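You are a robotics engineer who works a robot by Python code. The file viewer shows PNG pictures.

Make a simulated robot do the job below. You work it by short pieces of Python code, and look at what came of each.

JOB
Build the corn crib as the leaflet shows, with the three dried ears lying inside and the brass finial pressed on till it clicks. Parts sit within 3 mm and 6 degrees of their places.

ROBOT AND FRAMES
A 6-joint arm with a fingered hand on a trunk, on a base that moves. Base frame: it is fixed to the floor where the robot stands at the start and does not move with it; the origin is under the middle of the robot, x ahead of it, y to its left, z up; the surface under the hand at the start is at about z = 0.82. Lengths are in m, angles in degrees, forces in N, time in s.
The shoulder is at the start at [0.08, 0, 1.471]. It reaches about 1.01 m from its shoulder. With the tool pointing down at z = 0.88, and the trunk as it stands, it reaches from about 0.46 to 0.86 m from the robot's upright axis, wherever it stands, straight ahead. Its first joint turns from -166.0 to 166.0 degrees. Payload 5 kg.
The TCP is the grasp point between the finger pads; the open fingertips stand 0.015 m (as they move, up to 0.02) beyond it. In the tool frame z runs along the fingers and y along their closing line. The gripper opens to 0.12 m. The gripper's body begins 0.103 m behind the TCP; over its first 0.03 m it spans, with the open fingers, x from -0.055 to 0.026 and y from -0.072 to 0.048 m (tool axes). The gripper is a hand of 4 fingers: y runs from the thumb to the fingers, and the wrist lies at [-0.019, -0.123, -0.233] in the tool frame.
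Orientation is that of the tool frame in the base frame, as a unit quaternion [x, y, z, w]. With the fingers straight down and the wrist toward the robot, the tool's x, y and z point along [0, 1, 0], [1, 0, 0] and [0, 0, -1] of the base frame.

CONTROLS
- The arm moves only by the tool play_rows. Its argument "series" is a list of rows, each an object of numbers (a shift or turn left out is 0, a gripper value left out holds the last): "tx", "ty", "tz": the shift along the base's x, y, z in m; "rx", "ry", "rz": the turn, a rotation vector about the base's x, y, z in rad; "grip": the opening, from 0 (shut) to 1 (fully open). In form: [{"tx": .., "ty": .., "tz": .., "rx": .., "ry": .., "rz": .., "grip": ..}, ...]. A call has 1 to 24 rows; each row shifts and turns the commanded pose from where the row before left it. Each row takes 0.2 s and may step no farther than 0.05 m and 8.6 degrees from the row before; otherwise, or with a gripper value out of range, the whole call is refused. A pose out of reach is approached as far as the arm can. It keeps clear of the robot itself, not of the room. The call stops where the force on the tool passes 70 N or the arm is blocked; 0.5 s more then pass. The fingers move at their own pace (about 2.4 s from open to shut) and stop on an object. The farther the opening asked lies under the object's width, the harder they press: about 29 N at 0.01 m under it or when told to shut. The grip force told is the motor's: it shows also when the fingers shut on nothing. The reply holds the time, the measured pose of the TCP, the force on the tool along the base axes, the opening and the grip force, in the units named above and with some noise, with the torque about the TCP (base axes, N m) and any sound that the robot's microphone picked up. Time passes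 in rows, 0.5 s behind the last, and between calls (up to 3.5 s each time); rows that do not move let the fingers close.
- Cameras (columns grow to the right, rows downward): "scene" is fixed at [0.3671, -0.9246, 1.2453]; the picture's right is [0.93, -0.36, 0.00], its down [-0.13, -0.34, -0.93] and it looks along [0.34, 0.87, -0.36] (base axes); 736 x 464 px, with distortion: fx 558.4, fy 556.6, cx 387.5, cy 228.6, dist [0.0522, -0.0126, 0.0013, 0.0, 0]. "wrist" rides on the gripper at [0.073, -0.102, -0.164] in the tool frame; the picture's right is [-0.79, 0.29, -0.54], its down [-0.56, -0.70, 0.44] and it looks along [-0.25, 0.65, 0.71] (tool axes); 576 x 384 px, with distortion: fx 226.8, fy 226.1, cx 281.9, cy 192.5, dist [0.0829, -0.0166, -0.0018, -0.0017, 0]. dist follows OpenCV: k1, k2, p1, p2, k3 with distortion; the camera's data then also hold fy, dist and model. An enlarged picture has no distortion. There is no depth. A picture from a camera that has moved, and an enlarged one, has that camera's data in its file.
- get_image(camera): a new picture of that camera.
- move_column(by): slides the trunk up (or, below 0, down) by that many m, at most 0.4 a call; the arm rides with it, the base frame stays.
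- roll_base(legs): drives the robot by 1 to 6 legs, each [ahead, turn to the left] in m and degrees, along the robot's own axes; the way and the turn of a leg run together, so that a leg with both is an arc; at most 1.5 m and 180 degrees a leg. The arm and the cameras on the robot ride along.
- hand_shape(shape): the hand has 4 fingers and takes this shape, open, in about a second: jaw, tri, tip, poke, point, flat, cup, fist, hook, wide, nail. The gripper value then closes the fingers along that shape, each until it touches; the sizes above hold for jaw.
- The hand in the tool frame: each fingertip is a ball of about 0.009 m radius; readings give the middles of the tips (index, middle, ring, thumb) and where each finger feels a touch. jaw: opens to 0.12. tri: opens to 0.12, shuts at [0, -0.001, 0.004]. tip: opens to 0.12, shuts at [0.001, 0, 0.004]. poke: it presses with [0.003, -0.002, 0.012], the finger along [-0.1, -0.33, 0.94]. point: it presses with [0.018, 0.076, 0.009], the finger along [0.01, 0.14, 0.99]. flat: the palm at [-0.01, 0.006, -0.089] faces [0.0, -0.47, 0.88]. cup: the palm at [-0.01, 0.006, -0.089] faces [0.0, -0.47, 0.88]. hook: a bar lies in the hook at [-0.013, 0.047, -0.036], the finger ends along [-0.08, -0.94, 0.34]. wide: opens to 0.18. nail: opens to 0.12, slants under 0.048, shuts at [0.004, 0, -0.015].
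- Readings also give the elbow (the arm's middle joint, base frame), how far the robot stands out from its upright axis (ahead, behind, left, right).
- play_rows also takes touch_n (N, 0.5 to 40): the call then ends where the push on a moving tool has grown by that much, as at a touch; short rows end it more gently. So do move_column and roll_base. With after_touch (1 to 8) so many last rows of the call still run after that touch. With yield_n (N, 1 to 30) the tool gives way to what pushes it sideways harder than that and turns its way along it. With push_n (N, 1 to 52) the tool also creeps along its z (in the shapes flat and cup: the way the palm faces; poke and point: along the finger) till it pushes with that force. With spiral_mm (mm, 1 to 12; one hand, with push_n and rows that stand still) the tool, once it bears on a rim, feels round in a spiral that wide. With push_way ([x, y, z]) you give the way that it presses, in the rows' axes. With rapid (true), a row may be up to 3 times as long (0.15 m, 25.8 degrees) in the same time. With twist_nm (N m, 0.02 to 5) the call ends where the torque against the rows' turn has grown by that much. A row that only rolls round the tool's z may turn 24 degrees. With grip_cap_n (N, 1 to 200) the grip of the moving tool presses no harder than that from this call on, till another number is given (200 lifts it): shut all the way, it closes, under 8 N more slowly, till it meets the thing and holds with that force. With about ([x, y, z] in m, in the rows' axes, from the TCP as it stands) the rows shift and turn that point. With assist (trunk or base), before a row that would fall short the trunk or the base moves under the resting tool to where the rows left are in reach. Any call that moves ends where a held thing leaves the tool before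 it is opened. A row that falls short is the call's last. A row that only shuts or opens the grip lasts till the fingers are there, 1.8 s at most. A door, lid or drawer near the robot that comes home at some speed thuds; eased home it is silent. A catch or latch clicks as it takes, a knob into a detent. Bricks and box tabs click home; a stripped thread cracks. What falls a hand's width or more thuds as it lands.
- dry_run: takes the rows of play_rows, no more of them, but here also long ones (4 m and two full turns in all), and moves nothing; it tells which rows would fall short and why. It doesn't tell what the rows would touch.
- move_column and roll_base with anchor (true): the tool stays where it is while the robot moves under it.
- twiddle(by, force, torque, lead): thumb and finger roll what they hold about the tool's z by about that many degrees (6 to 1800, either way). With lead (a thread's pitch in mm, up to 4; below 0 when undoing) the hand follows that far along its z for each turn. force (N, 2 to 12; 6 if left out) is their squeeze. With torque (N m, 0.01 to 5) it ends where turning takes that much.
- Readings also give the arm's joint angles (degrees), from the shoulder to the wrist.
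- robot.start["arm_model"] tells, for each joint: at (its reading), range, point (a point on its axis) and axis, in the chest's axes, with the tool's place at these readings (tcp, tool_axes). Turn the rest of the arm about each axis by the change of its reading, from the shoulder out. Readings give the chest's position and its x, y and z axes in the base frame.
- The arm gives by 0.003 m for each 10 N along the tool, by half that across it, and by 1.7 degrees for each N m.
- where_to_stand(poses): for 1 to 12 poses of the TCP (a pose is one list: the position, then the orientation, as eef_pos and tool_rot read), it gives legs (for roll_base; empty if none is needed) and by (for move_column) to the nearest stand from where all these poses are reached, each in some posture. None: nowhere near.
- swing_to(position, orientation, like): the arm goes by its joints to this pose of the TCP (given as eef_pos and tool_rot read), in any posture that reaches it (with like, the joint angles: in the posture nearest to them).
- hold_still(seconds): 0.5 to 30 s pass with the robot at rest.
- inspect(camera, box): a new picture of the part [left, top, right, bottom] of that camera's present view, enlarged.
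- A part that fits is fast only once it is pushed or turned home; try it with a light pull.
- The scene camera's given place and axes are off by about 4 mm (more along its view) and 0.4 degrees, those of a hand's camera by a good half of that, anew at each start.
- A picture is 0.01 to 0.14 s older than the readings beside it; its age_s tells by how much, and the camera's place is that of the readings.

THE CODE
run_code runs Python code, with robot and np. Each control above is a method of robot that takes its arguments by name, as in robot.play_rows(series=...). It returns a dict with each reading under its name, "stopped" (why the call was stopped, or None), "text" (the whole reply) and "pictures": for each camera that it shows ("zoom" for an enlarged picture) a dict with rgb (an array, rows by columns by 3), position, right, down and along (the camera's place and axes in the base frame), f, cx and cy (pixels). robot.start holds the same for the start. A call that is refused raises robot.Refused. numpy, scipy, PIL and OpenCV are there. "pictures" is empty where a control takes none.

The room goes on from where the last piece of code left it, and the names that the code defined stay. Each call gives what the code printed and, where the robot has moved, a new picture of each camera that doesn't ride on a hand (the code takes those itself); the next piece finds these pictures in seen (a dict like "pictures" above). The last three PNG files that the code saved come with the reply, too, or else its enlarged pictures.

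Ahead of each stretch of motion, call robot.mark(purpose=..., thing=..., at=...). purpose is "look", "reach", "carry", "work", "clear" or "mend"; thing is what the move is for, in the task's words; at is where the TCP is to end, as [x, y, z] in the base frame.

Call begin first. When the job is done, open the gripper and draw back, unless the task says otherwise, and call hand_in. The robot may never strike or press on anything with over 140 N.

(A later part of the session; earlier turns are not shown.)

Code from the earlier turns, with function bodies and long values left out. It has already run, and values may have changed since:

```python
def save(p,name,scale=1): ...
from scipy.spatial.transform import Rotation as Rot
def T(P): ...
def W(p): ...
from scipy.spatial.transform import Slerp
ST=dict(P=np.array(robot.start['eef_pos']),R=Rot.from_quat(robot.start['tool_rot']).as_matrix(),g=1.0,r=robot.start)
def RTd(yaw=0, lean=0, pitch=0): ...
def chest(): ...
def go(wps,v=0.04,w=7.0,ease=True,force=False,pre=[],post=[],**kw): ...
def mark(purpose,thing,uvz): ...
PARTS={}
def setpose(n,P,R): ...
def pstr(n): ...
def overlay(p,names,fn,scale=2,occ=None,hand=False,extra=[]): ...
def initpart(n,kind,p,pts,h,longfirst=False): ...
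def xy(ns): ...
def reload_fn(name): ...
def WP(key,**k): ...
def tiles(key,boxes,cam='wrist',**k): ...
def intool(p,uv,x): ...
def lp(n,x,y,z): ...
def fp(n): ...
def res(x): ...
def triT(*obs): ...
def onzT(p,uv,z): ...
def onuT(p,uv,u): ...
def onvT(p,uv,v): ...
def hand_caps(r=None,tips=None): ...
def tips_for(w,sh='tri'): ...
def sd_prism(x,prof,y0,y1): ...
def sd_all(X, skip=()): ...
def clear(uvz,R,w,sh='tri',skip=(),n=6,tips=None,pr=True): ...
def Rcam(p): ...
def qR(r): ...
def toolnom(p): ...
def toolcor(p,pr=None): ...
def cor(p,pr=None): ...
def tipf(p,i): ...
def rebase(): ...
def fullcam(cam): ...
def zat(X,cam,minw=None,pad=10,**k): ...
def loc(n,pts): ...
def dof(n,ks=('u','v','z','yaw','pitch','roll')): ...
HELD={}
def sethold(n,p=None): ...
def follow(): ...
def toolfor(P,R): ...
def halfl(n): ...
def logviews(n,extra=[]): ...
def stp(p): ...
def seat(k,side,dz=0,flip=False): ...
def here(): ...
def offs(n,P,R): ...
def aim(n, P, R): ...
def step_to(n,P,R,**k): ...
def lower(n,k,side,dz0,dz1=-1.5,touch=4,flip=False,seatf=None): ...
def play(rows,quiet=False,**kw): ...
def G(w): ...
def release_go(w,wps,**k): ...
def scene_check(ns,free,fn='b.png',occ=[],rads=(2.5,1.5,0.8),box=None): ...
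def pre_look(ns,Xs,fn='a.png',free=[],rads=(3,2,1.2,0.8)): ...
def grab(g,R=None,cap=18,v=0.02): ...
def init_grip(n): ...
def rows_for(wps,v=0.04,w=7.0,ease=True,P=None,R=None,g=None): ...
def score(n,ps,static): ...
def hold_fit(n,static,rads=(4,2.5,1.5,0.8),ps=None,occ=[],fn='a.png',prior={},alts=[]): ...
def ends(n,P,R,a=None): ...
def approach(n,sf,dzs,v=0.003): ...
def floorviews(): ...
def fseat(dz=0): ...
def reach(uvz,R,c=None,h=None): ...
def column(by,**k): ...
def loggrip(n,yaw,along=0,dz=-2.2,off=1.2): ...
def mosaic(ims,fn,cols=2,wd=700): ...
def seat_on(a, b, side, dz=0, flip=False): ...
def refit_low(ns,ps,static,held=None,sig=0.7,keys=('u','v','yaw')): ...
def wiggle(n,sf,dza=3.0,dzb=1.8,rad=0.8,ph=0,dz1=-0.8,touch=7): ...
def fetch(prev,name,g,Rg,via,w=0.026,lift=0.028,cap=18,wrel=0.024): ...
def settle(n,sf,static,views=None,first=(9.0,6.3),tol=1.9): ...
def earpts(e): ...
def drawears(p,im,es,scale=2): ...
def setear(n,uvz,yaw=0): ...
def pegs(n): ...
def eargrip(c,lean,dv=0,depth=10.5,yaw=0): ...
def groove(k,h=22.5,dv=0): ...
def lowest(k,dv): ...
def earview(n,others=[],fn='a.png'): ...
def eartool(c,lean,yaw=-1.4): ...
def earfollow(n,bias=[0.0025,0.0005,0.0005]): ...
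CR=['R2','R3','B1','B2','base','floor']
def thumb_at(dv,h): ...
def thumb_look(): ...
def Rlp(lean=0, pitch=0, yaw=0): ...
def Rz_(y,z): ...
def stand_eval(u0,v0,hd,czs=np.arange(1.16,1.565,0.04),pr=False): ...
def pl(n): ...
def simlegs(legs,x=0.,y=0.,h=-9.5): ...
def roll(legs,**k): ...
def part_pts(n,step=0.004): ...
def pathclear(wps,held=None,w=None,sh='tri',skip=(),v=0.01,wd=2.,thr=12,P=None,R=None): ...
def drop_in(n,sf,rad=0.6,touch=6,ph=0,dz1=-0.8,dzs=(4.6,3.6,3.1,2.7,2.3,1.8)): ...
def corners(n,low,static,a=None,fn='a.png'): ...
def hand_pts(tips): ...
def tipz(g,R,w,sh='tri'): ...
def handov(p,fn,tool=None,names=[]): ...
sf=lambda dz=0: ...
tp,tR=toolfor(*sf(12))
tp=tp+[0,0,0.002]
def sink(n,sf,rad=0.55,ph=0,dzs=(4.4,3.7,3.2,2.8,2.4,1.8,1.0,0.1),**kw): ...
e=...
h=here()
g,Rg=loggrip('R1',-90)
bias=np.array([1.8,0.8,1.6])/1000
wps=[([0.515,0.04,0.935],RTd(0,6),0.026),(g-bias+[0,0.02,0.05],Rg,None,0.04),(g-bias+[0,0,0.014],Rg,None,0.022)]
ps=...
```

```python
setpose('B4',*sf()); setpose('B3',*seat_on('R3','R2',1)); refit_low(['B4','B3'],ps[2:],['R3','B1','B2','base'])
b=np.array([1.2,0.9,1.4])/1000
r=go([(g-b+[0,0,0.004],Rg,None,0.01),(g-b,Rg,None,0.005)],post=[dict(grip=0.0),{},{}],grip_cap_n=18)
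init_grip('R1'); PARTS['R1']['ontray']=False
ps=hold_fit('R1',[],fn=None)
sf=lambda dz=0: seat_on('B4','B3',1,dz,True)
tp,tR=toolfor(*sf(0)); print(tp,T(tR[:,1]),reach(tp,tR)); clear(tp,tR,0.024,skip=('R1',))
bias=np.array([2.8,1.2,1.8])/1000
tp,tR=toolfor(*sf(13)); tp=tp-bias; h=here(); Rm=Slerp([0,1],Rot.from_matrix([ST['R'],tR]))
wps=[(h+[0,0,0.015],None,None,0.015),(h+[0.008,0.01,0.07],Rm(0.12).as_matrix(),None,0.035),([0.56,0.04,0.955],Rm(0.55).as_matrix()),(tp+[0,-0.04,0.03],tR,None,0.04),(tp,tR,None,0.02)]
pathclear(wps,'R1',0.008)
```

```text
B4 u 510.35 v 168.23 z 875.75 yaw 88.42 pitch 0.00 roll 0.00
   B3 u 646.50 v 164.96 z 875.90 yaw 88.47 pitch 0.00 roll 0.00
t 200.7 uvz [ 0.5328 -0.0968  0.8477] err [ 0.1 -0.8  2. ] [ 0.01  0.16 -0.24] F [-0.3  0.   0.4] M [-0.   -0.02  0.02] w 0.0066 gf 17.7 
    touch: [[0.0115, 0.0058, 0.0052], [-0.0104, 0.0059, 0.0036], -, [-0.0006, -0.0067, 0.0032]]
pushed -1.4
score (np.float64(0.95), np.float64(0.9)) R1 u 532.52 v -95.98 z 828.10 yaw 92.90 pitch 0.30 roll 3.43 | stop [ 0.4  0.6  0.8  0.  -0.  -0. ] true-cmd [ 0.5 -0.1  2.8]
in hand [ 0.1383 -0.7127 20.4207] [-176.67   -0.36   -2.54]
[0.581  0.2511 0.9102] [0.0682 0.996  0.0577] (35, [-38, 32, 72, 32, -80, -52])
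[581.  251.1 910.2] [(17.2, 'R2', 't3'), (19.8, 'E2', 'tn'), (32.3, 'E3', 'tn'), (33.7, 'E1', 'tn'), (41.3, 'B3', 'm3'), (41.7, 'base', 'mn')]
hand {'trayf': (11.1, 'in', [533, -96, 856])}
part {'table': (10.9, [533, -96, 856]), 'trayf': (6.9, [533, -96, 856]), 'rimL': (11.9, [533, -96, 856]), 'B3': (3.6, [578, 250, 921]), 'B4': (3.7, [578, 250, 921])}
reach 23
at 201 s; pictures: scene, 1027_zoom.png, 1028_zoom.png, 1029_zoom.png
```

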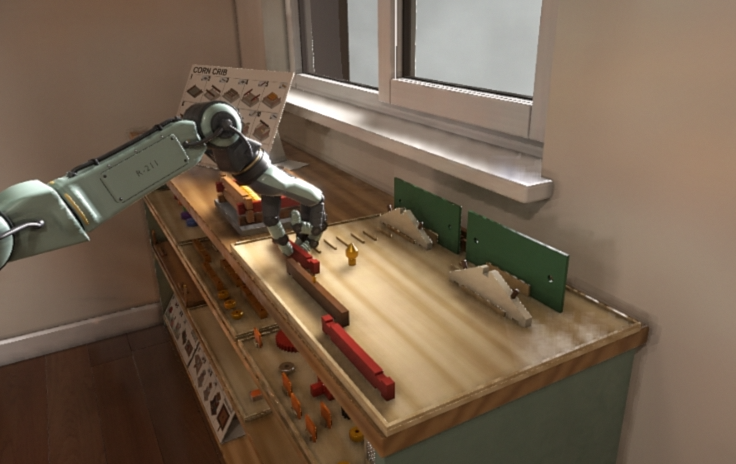

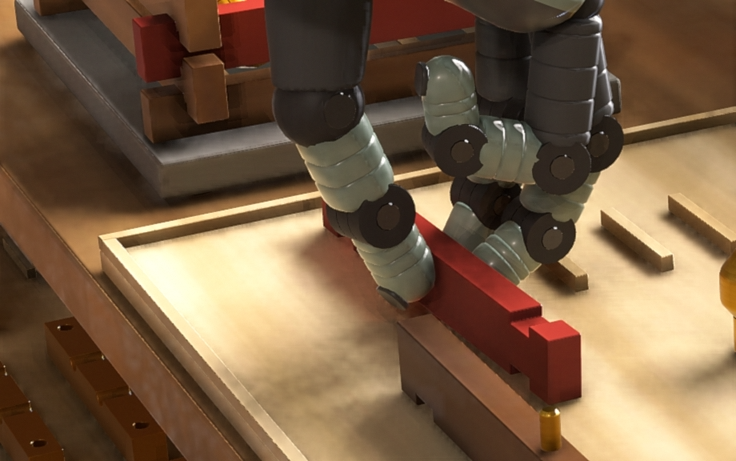

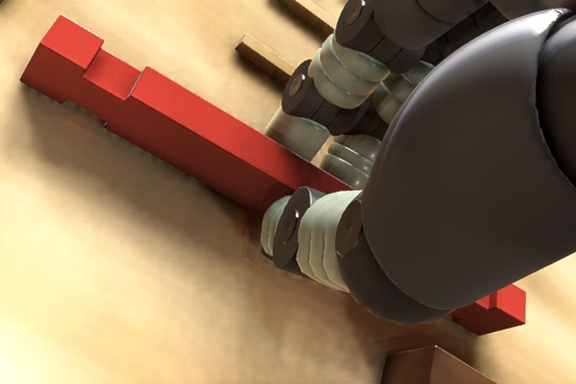

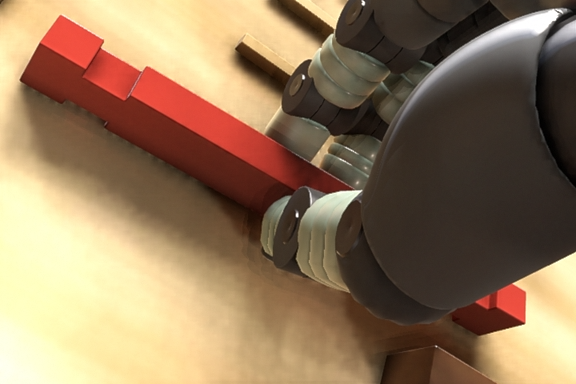

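```python
mark('carry','red log',toolfor(*sf(0))[0])
r=go(wps,v=0.045,w=7.5); follow()
ps=hold_fit('R1',CR,fn=None); refit_low(['B3','B4'],ps,['R2','R3','B1','B2','base','floor'],'R1'); e=ends('R1',*sf())
if abs(e[:,:2]).max()<6 and e[:,2].min()>8:
    approach('R1',sf,(9.5,6.0),v=0.004); ps=hold_fit('R1',CR,rads=(3,2,1.2,0.8)); e=ends('R1',*sf())
```

```text
t 204.6 uvz [0.5797 0.2493 0.9241] err [ 1.5 -0.6  2.7] [0.09 0.35 0.15] F [-0.8 -0.5 -0.7] M [-0.03  0.02 -0.04] w 0.0065 gf 17.7 
    touch: [[0.0105, 0.005, 0.0055], [-0.0111, 0.0061, 0.0041], -, [0.0004, -0.0068, 0.004]]
score (np.float64(0.95), np.float64(0.95)) R1 u 581.05 v 248.99 z 904.39 yaw 178.96 pitch -0.57 roll -1.48 | stop [ 1.8 -0.4 -0.4  0.1 -0.1  0.1] true-cmd [ 3.3 -1.   2.3]
in hand [ 0.1742 -1.1828 19.2997] [-177.94   -0.     -2.67]
   B3 u 646.57 v 165.13 z 875.90 yaw 88.74 pitch 0.00 roll 0.00
   B4 u 510.48 v 168.46 z 875.75 yaw 88.51 pitch 0.00 roll 0.00
ends off [ 0.52 -2.42 13.92] [ 0.51 -3.2  15.24] roll -1.5
t 205.4 uvz [0.5786 0.2537 0.9152] err [1.1 0.5 2.4] [ 0.12  0.03 -0.13] F [ 0.5 -0.3 -0.4] M [-0.01 -0.01 -0.01] w 0.0065 gf 17.7 
    touch: [[0.0114, 0.0051, 0.0045], [-0.011, 0.0063, 0.0038], -, [0.0001, -0.007, 0.0039]]
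score (np.float64(0.96), np.float64(0.92)) R1 u 580.96 v 252.44 z 895.85 yaw 178.48 pitch 0.12 roll -0.00 | stop [ 2.6 -0.4 -0.7  0.  -0.1  0. ] true-cmd [3.7 0.1 1.7]
in hand [ 0.2375 -1.5257 18.5961] [-178.      0.05   -2.72]
ends off [0.38 0.48 6.19] [0.39 0.76 5.9 ] roll -0.0
at 205 s; pictures: scene, a.png
```

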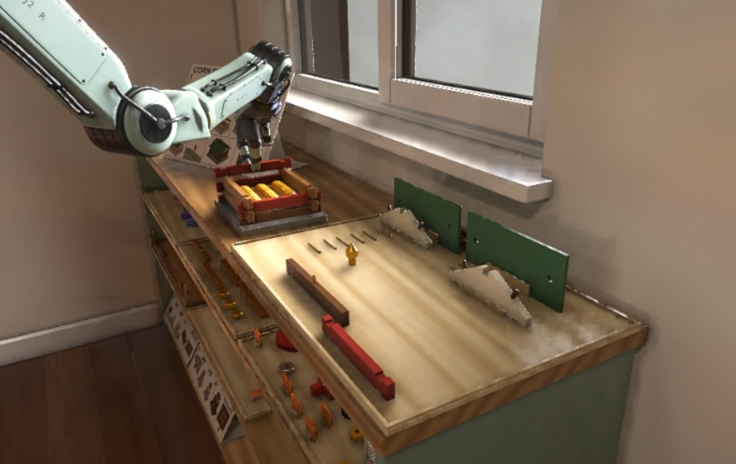

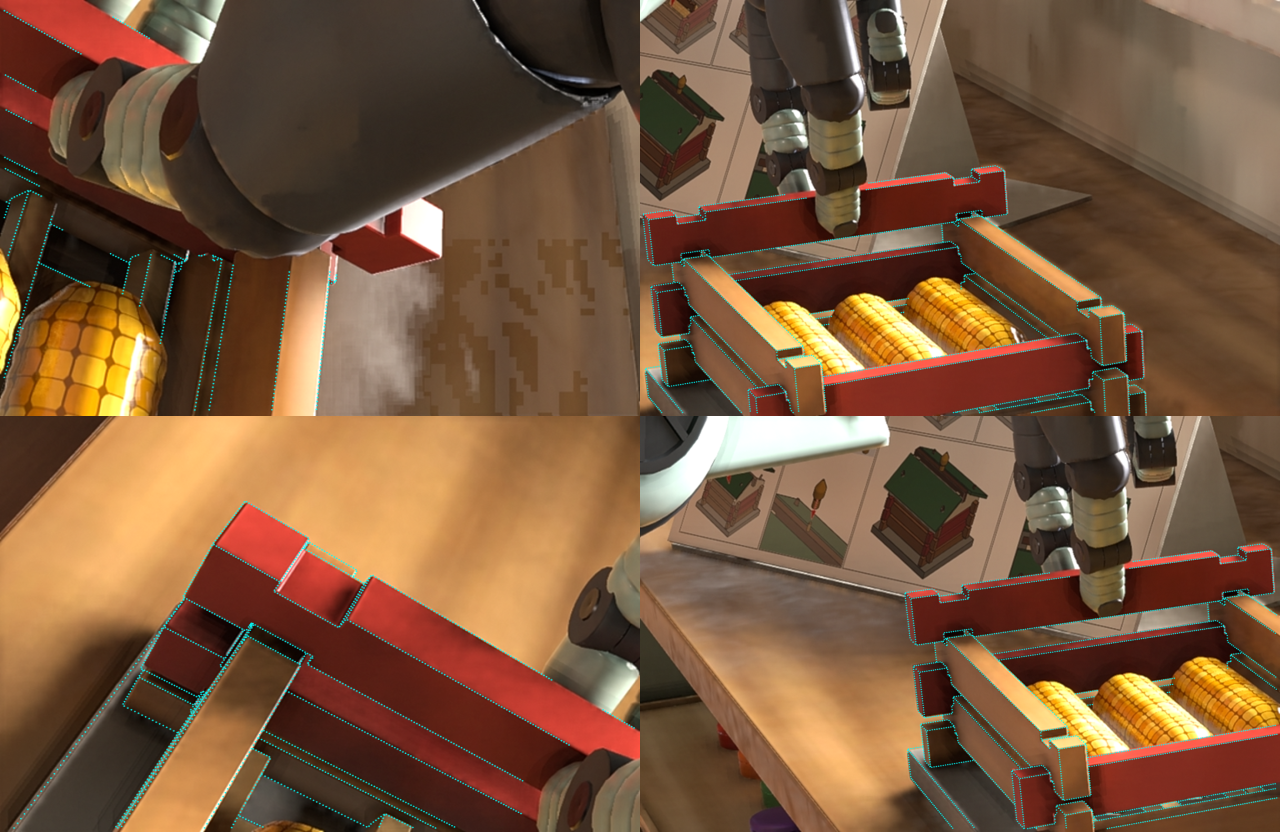

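```python
sink('R1',sf,rad=0.45); ps=hold_fit('R1',CR,rads=(2.5,1.5,0.8),alts=[sf(),sf(3.8)]); e=ends('R1',*sf())
g,Rg=loggrip('R4',-90); print(g); clear(g,Rg,0.026);
```

```text
t 207.3 uvz [0.578  0.2538 0.9098] err [0.8 1.2 3. ] [ 0.13  0.02 -0.36] F [ 0.2 -1.2  5.5] M [0.03 0.05 0.01] w 0.0066 gf 17.9 
    touch: [[0.0111, 0.0046, 0.0037], [-0.0107, 0.0045, 0.0038], -, [0.0004, -0.0072, 0.0047]]
score (np.float64(0.95), np.float64(0.91)) R1 u 579.84 v 252.22 z 892.08 yaw 178.25 pitch -1.66 roll -0.09 | stop [ 2.6 -0.7  0.8  0.  -0.1  0.1] true-cmd [3.4 0.5 3.7]
in hand [ 0.7361 -1.6226 18.4285] [-178.03    1.83   -2.44]
ends off [-0.76 -0.02  0.31] [-0.68  0.8   4.25] roll -0.1
[ 0.4772 -0.4372  0.8471]
[ 477.2 -437.2  847.1] [(-1.0, 'rimF', 'tn'), (2.5, 'trayf', 'in'), (5.0, 'R4', 't3'), (6.5, 'table', 'in'), (59.1, 'ridge', 'i2'), (95.7, 'rimR', 'r1')]
at 207 s; pictures: scene, a.png
```

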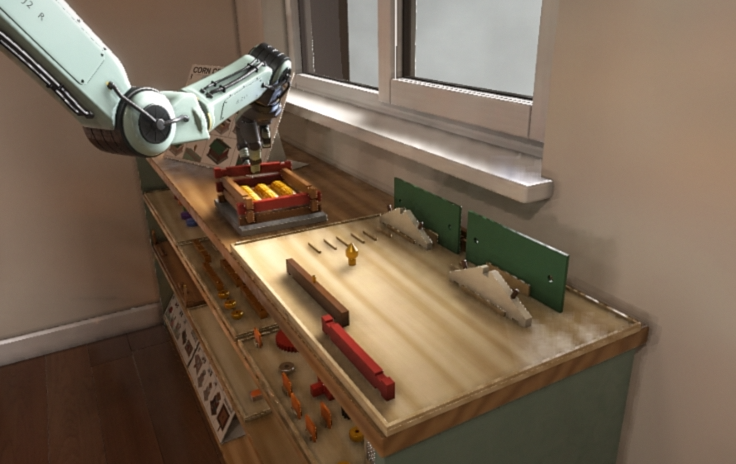

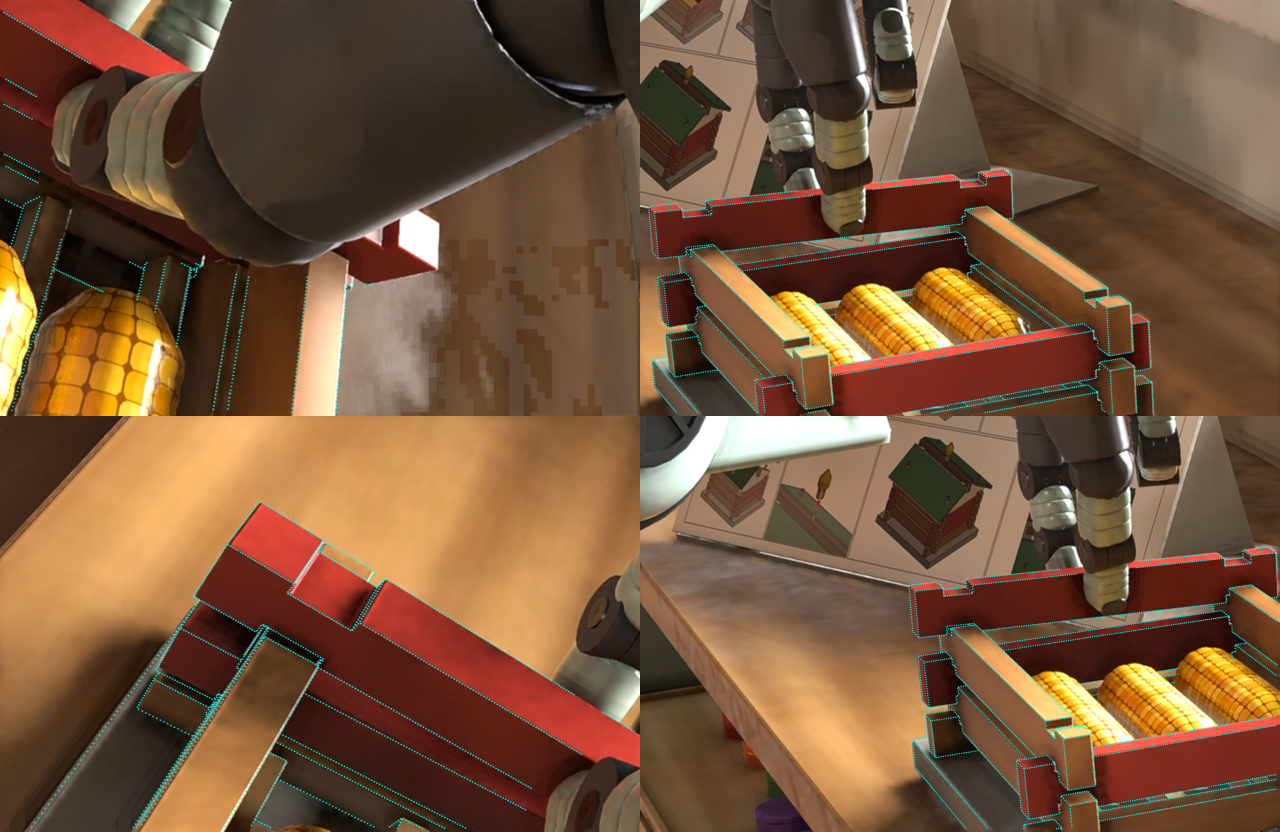

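```python
def nudge(steps,**kw):
    # steps: (du,dv,dz in mm, yaw, about u, about v in deg), each a row
    rows=[]
    for s in steps:
        s=list(s)+[0]*(6-len(s)); t=W(np.array(s[:3])/1000); w_=W(np.radians([s[4],s[5],s[3]]))
        rows.append(dict(tx=float(t[0]),ty=float(t[1]),tz=float(t[2]),rx=float(w_[0]),ry=float(w_[1]),rz=float(w_[2])))
    return play(rows,**kw)
r=nudge([(0.2,-0.1,1.0),(0.5,-0.6,0.3,0.4),(0.5,-0.3,-0.3),(-0.4,0.2,-0.6),(0,0.2,-0.9),(0,0,-0.8)]); follow()
ps=hold_fit('R1',CR,rads=(2.5,1.5,0.8),alts=[sf(),sf(1.5)]); e=ends('R1',*sf())
```

```text
t 208.9 uvz [0.579  0.254  0.9099] err [1.  2.1 4.4] [ 0.36 -0.02  0.04] F [-0.2 -0.1  7.1] M [-0.01  0.11  0.02] w 0.0072 gf 17.9 
    touch: [[0.011, 0.0043, 0.0046], [-0.011, 0.0047, 0.0039], -, [0.001, -0.0068, 0.0025]]
score (np.float64(0.97), np.float64(0.92)) R1 u 580.63 v 252.05 z 892.02 yaw 178.34 pitch -1.63 roll -0.90 | stop [ 2.6 -1.1  0.2  0.1 -0.1  0. ] true-cmd [3.6 0.9 4.5]
in hand [ 0.9014 -1.6068 18.0143] [-178.71    1.77   -1.94]
ends off [ 0.02 -0.07  0.28] [0.09 0.52 4.16] roll -0.9
at 209 s; pictures: scene, a.png
```

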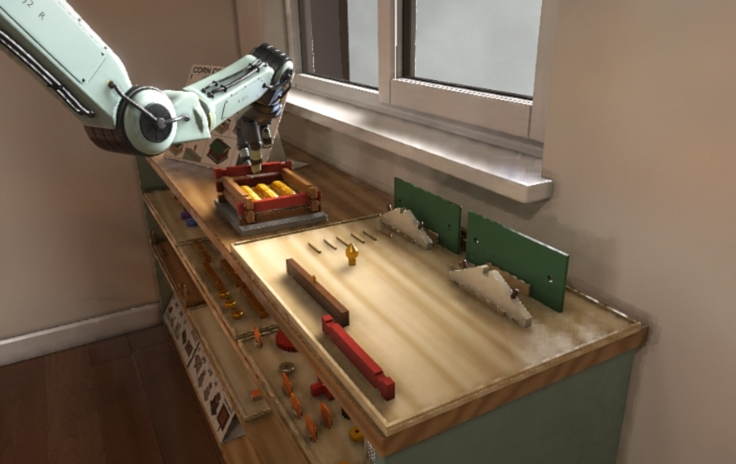

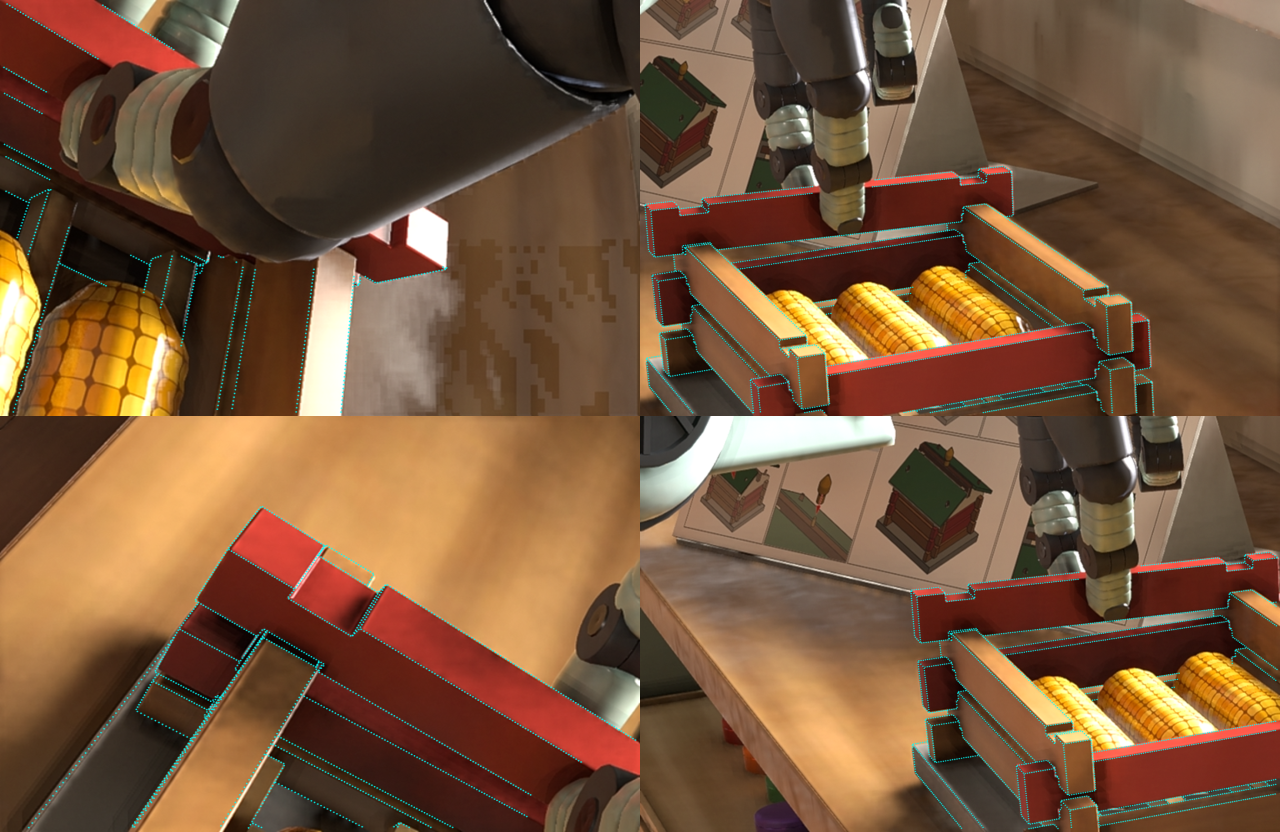

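```python
X=loc('R1',[[68+x,y,z] for x in (-12,20) for y in (-22,14) for z in (-22,22)])
pw=zat(X,'wrist',minw=96,pad=2,n=4); p2=zat(loc('B4',[[-105,0,-30],[-105,0,22],[-70,0,22],[-70,10,-30]]),'scene',n=4); p3=zat(loc('B4',[[-105,0,0],[-105,0,22],[-70,0,22],[-70,10,0]]),'wrist',minw=120,n=4); p4=zat(X,'scene',pad=2,n=4)
pp=[x for x in (pw,p2,p3,p4) if x]
refit_low(['B4'],pp,['R2','R3','B1','base'],'R1',sig=1.5,keys=('u','v','yaw','z','roll')); e=ends('R1',*sf())
mosaic([overlay(x,['R1','B4','R2','R3','B1'],None) for x in pp],'a.png'); save(pw,'b.png',2)
```

```text
B4 u 510.13 v 167.87 z 876.29 yaw 88.55 pitch 0.00 roll 1.88
ends off [-0.14 -0.66  0.32] [-0.05  0.96  4.  ] roll -1.0
at 209 s; pictures: a.png, b.png
```

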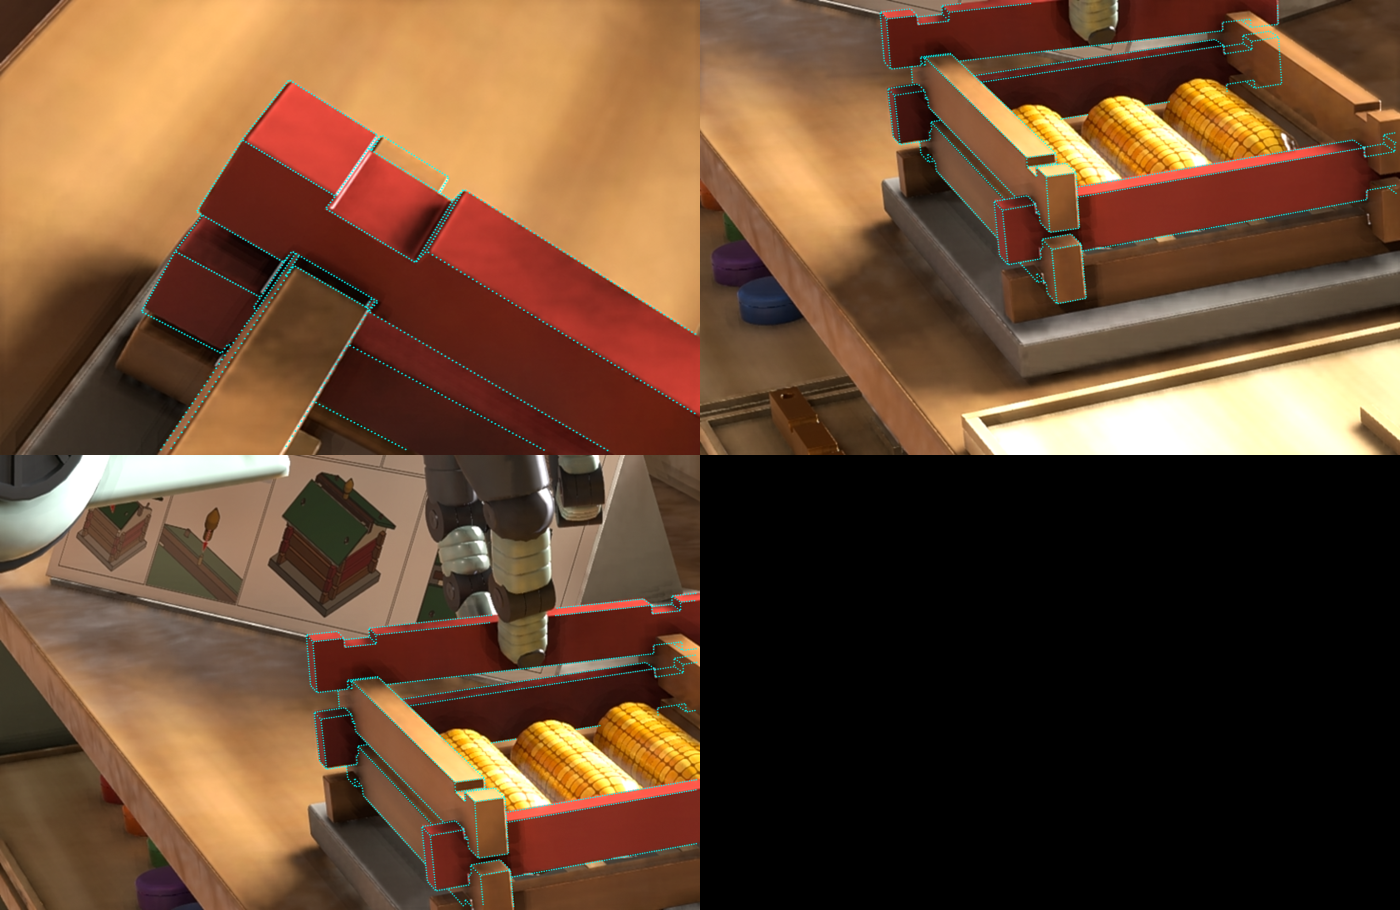

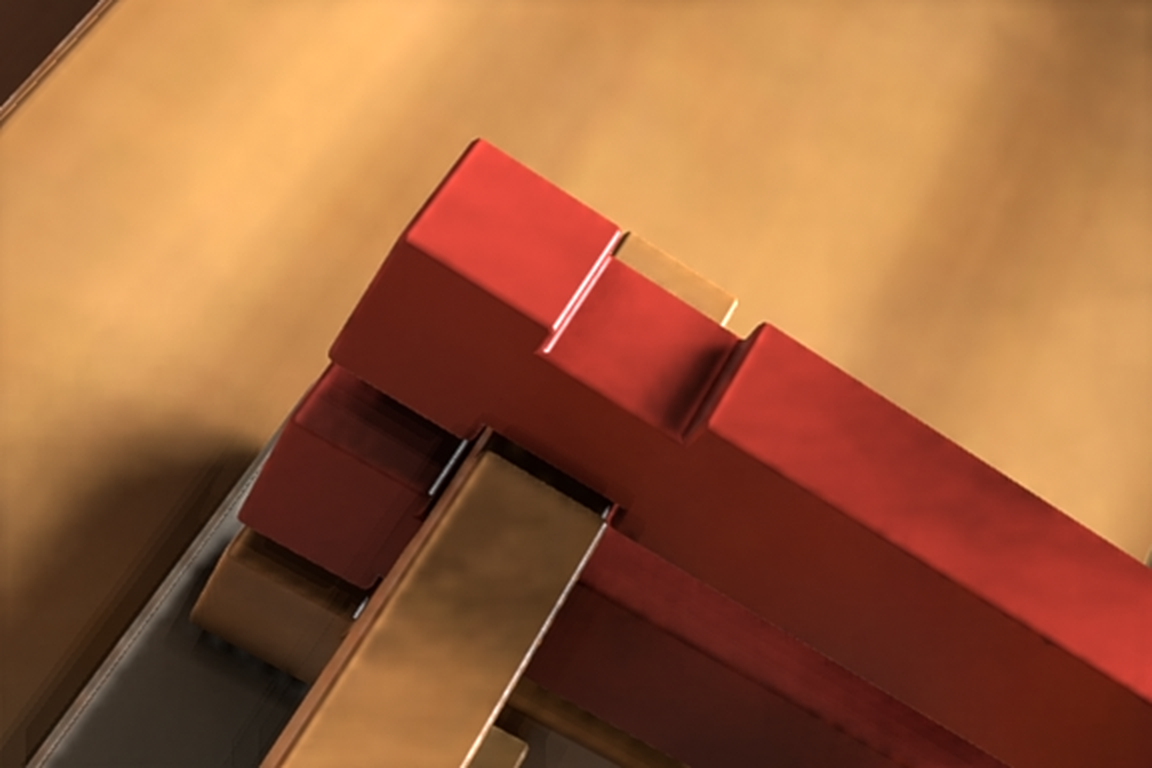

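```python
r=nudge([(0,0,1.6),(0,-0.2,1.6,0.25),(0,-0.3,0,0.45)]); follow()
ps=hold_fit('R1',CR,rads=(2.5,1.5,0.8)); e=ends('R1',*sf())
```

```text
t 209.9 uvz [0.5786 0.251  0.9102] err [ 0.6 -0.5  1.5] [-0.06  0.36  0.15] F [ 0.9  0.  -0.3] M [0.   0.01 0.02] w 0.0073 gf 17.6 
    touch: [[0.0112, 0.0053, 0.0048], [-0.0104, 0.0049, 0.004], -, [0.0, -0.0067, 0.0032]]
score (np.float64(0.94), np.float64(0.92)) R1 u 580.79 v 250.78 z 890.27 yaw 178.51 pitch 0.08 roll -0.53 | stop [ 2.7  0.6 -1.  -0.   0.1  0.1] true-cmd [3.3 0.1 0.4]
in hand [ 0.3405 -1.3645 18.8625] [-178.77   -0.41   -1.3 ]
ends off [ 0.13 -1.15  0.3 ] [ 0.15 -0.34  0.11] roll -0.5
at 210 s; pictures: scene, a.png
```

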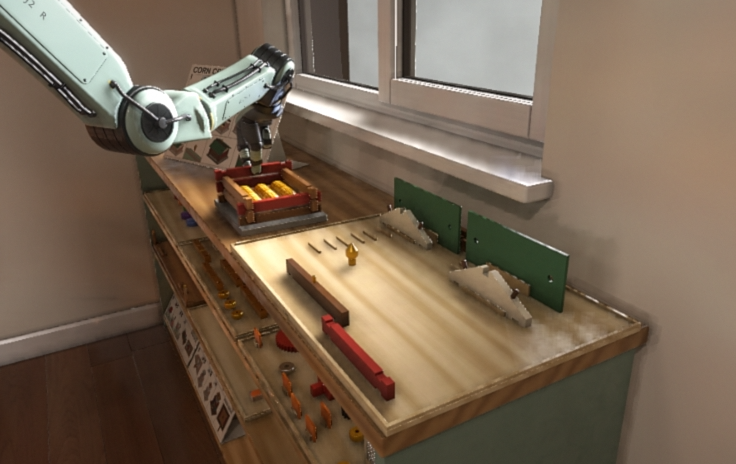

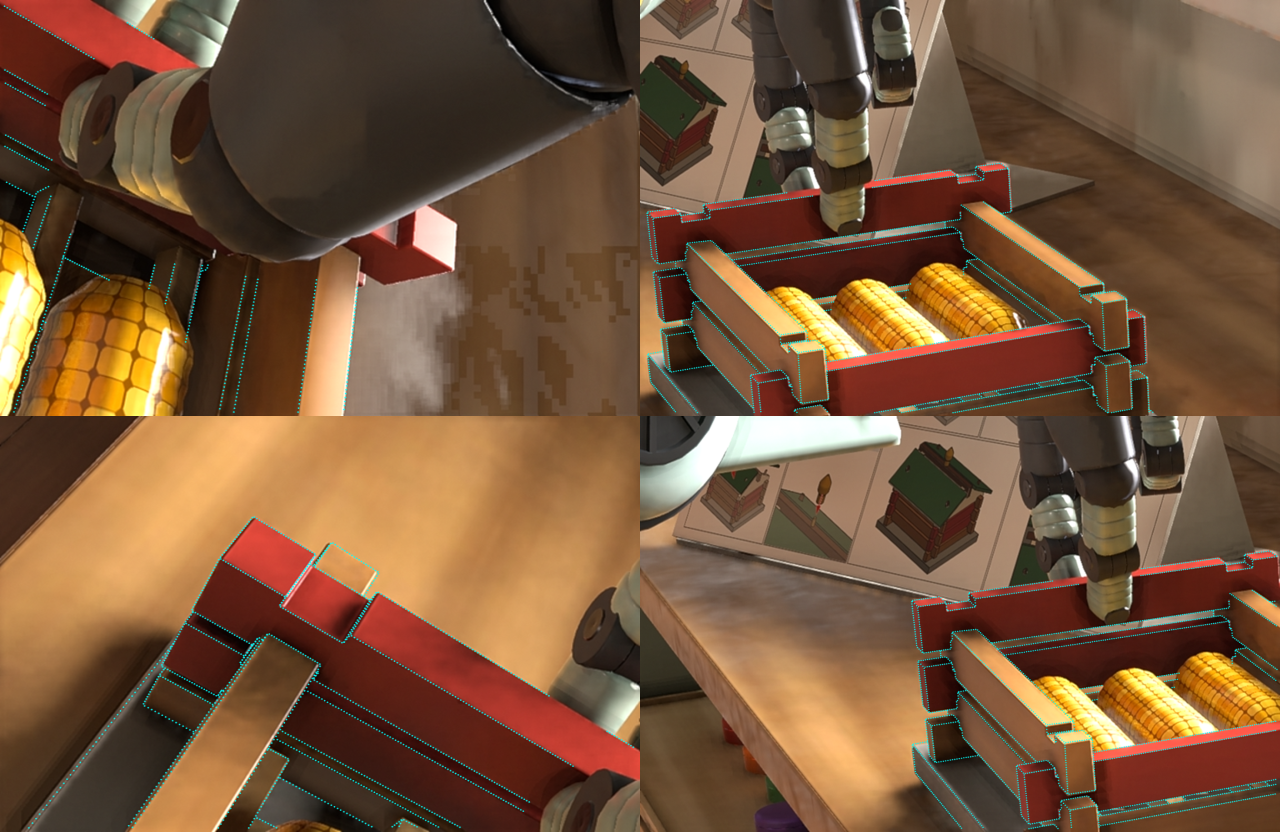

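```python
CR.append('R1')
g,Rg=loggrip('R4',-90,dz=-1.6,off=1.2); clear(g,Rg,0.022,n=4)
h=here(); bias=np.array([1.0,0.6,1.6])/1000; Rm=Slerp([0,1],Rot.from_matrix([ST['R'],Rg]))
wps=[([0.572,0.19,0.965],Rm(0.08).as_matrix(),None,0.04),([0.50,-0.30,0.94],Rm(0.92).as_matrix(),0.022),(g-bias+[0,0.02,0.05],Rg,None,0.04),(g-bias+[0,0,0.014],Rg,None,0.022)]
pathclear([(h+[0,0,0.028],None)]+wps,None,0.024,skip=('R1',))
mark('clear','red log',h+[0,0,0.028]); release_go(0.024,[(h+[0,0,0.028],None)],v=0.025)
mark('reach','red log',g); r=go(wps,v=0.045,w=7.5)
ps=pre_look(['R4','ridge','G2'],[loc('R4',[[45,0,0],[88,0,22]]),loc('R4',[[-88,0,0],[40,0,22]]),loc('ridge',[[-105,0,0],[0,0,35]]),loc('G2',[[88,0,0],[-88,0,54]])])
scene_check(CR,dof('R1',('u','v','z','yaw','pitch'))); print(pstr('R1'))
```

```text
[ 477.2 -437.2  847.7] [(1.3, 'rimF', 'tn'), (3.0, 'R4', 't3'), (3.1, 'trayf', 'in'), (7.1, 'table', 'in')]
hand {'R4': (6.7, 't3', [476, -438, 860]), 'rimF': (10.7, 'tn', [476, -438, 860])}
reach 17
t 212.0 uvz [0.5812 0.2507 0.939 ] err [ 3.2 -0.8  2.3] [0.03 0.12 0.15] F [ 1.2 -0.   0.1] M [0.02 0.02 0.02] w 0.0236 gf 0.0 
t 216.4 uvz [ 0.4761 -0.4373  0.8599] err [-0.1  0.5 -0.2] [0.09 0.07 0.01] F [-0.4 -0.5 -0.2] M [0.   0.   0.01] w 0.0227 gf 0.1 
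fit n=841 med|res| 0.15 mm 
   stop [-0.89 -0.83 -0.12 -0.06  0.   -0.04] true-cmd [-1.02 -0.35 -0.37] [ 0.09  0.07 -0.01]
fit n=228 med|res| 0.23 mm R1.u=580.41(1.38) R1.v=250.89(2.76) R1.z=890.40(1.26) R1.yaw=178.43(2.59) R1.pitch=-0.28(0.98)
R1 u 580.41 v 250.89 z 890.40 yaw 178.43 pitch -0.28 roll -0.53
at 216 s; pictures: scene, a.png, b.png
```

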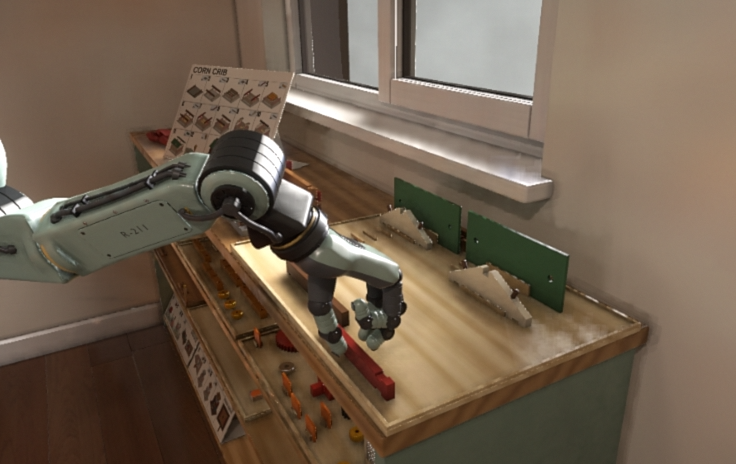

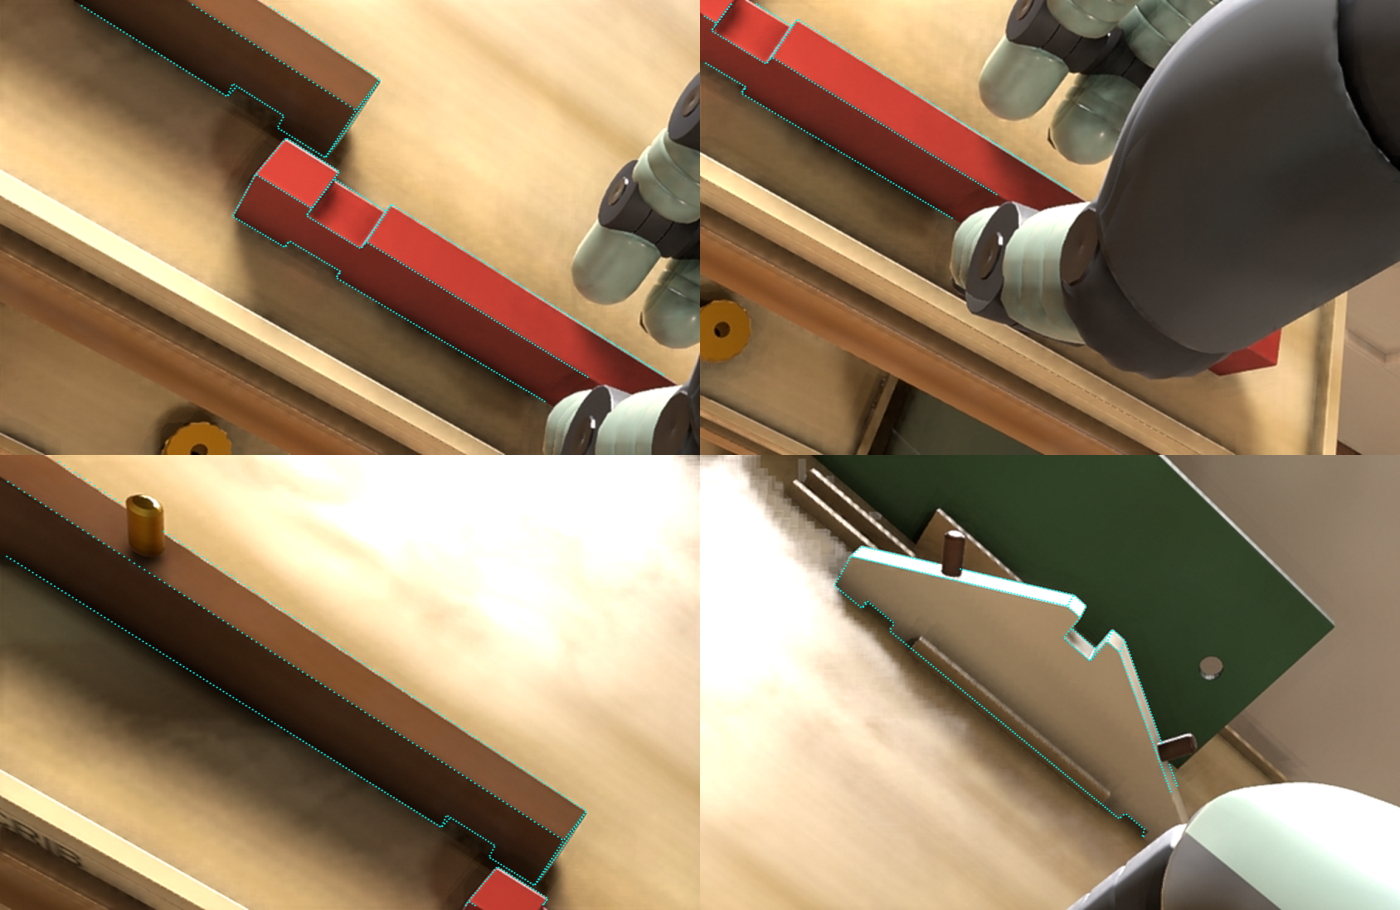

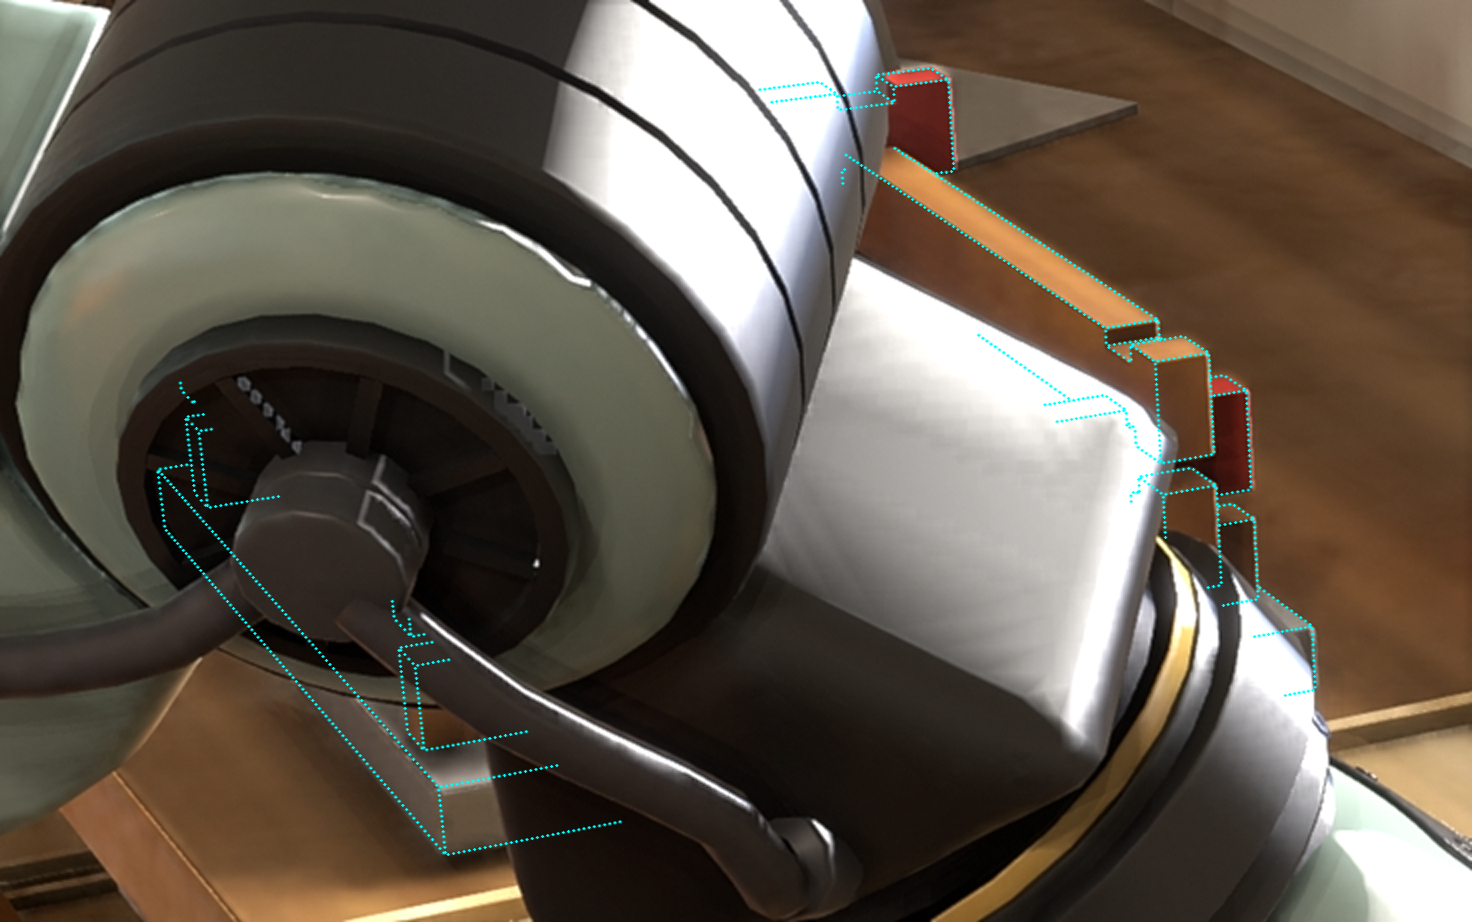

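```python
b=np.array([-0.6,0,0.2])/1000
r=go([(g-b+[0,0,0.004],Rg,None,0.01),(g-b,Rg,None,0.005)],post=[dict(grip=0.0),{},{}],grip_cap_n=18)
init_grip('R4'); PARTS['R4']['ontray']=False
ps=hold_fit('R4',[],fn='b.png')
sf=lambda dz=0: seat_on('B4','B3',-1,dz,True)
tp,tR=toolfor(*sf(0)); print(tp,T(tR[:,1]),reach(tp,tR)); clear(tp,tR,0.024,skip=('R4',))
bias=np.array([2.8,0.3,1.8])/1000
tp,tR=toolfor(*sf(13)); tp=tp-bias; h=here(); Rm=Slerp([0,1],Rot.from_matrix([ST['R'],tR]))
wps=[(h+[0,0,0.015],None,None,0.015),(h+[0.010,0.015,0.065],Rm(0.08).as_matrix(),None,0.035),([0.56,-0.12,0.945],Rm(0.85).as_matrix()),(tp+[0,-0.035,0.022],tR,None,0.04),(tp,tR,None,0.02)]
pathclear(wps,'R4',0.008)
assert abs(HELD['P'][2]-0.02)<0.004
mark('carry','red log',toolfor(*sf(0))[0])
r=go(wps,v=0.045,w=7.5); follow()
ps=hold_fit('R4',CR); refit_low(['B3','B4'],ps,['R1','R2','R3','B1','B2','base','floor'],'R4'); e=ends('R4',*sf())
```

```text
t 218.7 uvz [ 0.478  -0.4365  0.8495] err [0.2 0.7 2. ] [0.   0.   0.01] F [-0.5  0.1 -0.1] M [0.05 0.04 0.  ] w 0.0064 gf 18.0 
    touch: [[0.0107, 0.0045, 0.0049], [-0.0126, 0.0062, 0.0037], -, [-0.0006, -0.0069, 0.0043]]
pushed 1.1
score (np.float64(0.94), np.float64(0.9)) R4 u 475.86 v -437.01 z 827.22 yaw 92.71 pitch 0.17 roll 4.10 | stop [-0.9  0.6 -0.6  0.  -0.  -0. ] true-cmd [-0.7  1.2  1.4]
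in hand [-1.1322 -1.2416 21.7057] [-175.9    -0.26   -3.05]
[0.5757 0.0812 0.9118] [0.0732 0.9948 0.0711] (21, [-22, 21, 91, 38, -94, -60])
[575.7  81.2 911.8] [(18.0, 'R3', 't3'), (25.0, 'E2', 'in'), (31.9, 'E1', 'mn'), (32.0, 'E3', 'in'), (42.7, 'B3', 'm3'), (43.0, 'floor', 'in')]
hand {}
part {'table': (11.5, [478, -437, 858]), 'trayf': (7.5, [478, -437, 858]), 'B3': (3.9, [573, 81, 923]), 'B4': (3.6, [573, 81, 923])}
reach 7
t 222.9 uvz [0.5736 0.0802 0.9238] err [ 0.7 -0.7  0.8] [-0.14  0.15  0.09] F [ 0.4 -0.3 -0.3] M [ 0.01  0.04 -0.03] w 0.0064 gf 18.1 
    touch: [[0.01, 0.005, 0.0049], [-0.0124, 0.0056, 0.0045], -, [-0.0002, -0.0064, 0.0041]]
score (np.float64(0.91), np.float64(0.93)) R4 u 577.36 v 79.29 z 902.65 yaw 178.55 pitch 1.45 roll -0.59 | stop [ 2.5 -0.6 -0.4 -0.1 -0.1 -0. ] true-cmd [ 3.3 -1.3  0.4]
in hand [-1.4629 -1.5938 20.6532] [-176.73   -1.83   -2.75]
   B3 u 646.80 v 164.32 z 875.90 yaw 88.40 pitch 0.00 roll 0.00
   B4 u 509.83 v 167.47 z 876.29 yaw 88.56 pitch 0.00 roll 1.88
ends off [ 0.79 -1.91 14.38] [ 0.84 -1.65 10.96] roll -0.7
at 223 s; pictures: scene, b.png, a.png
```

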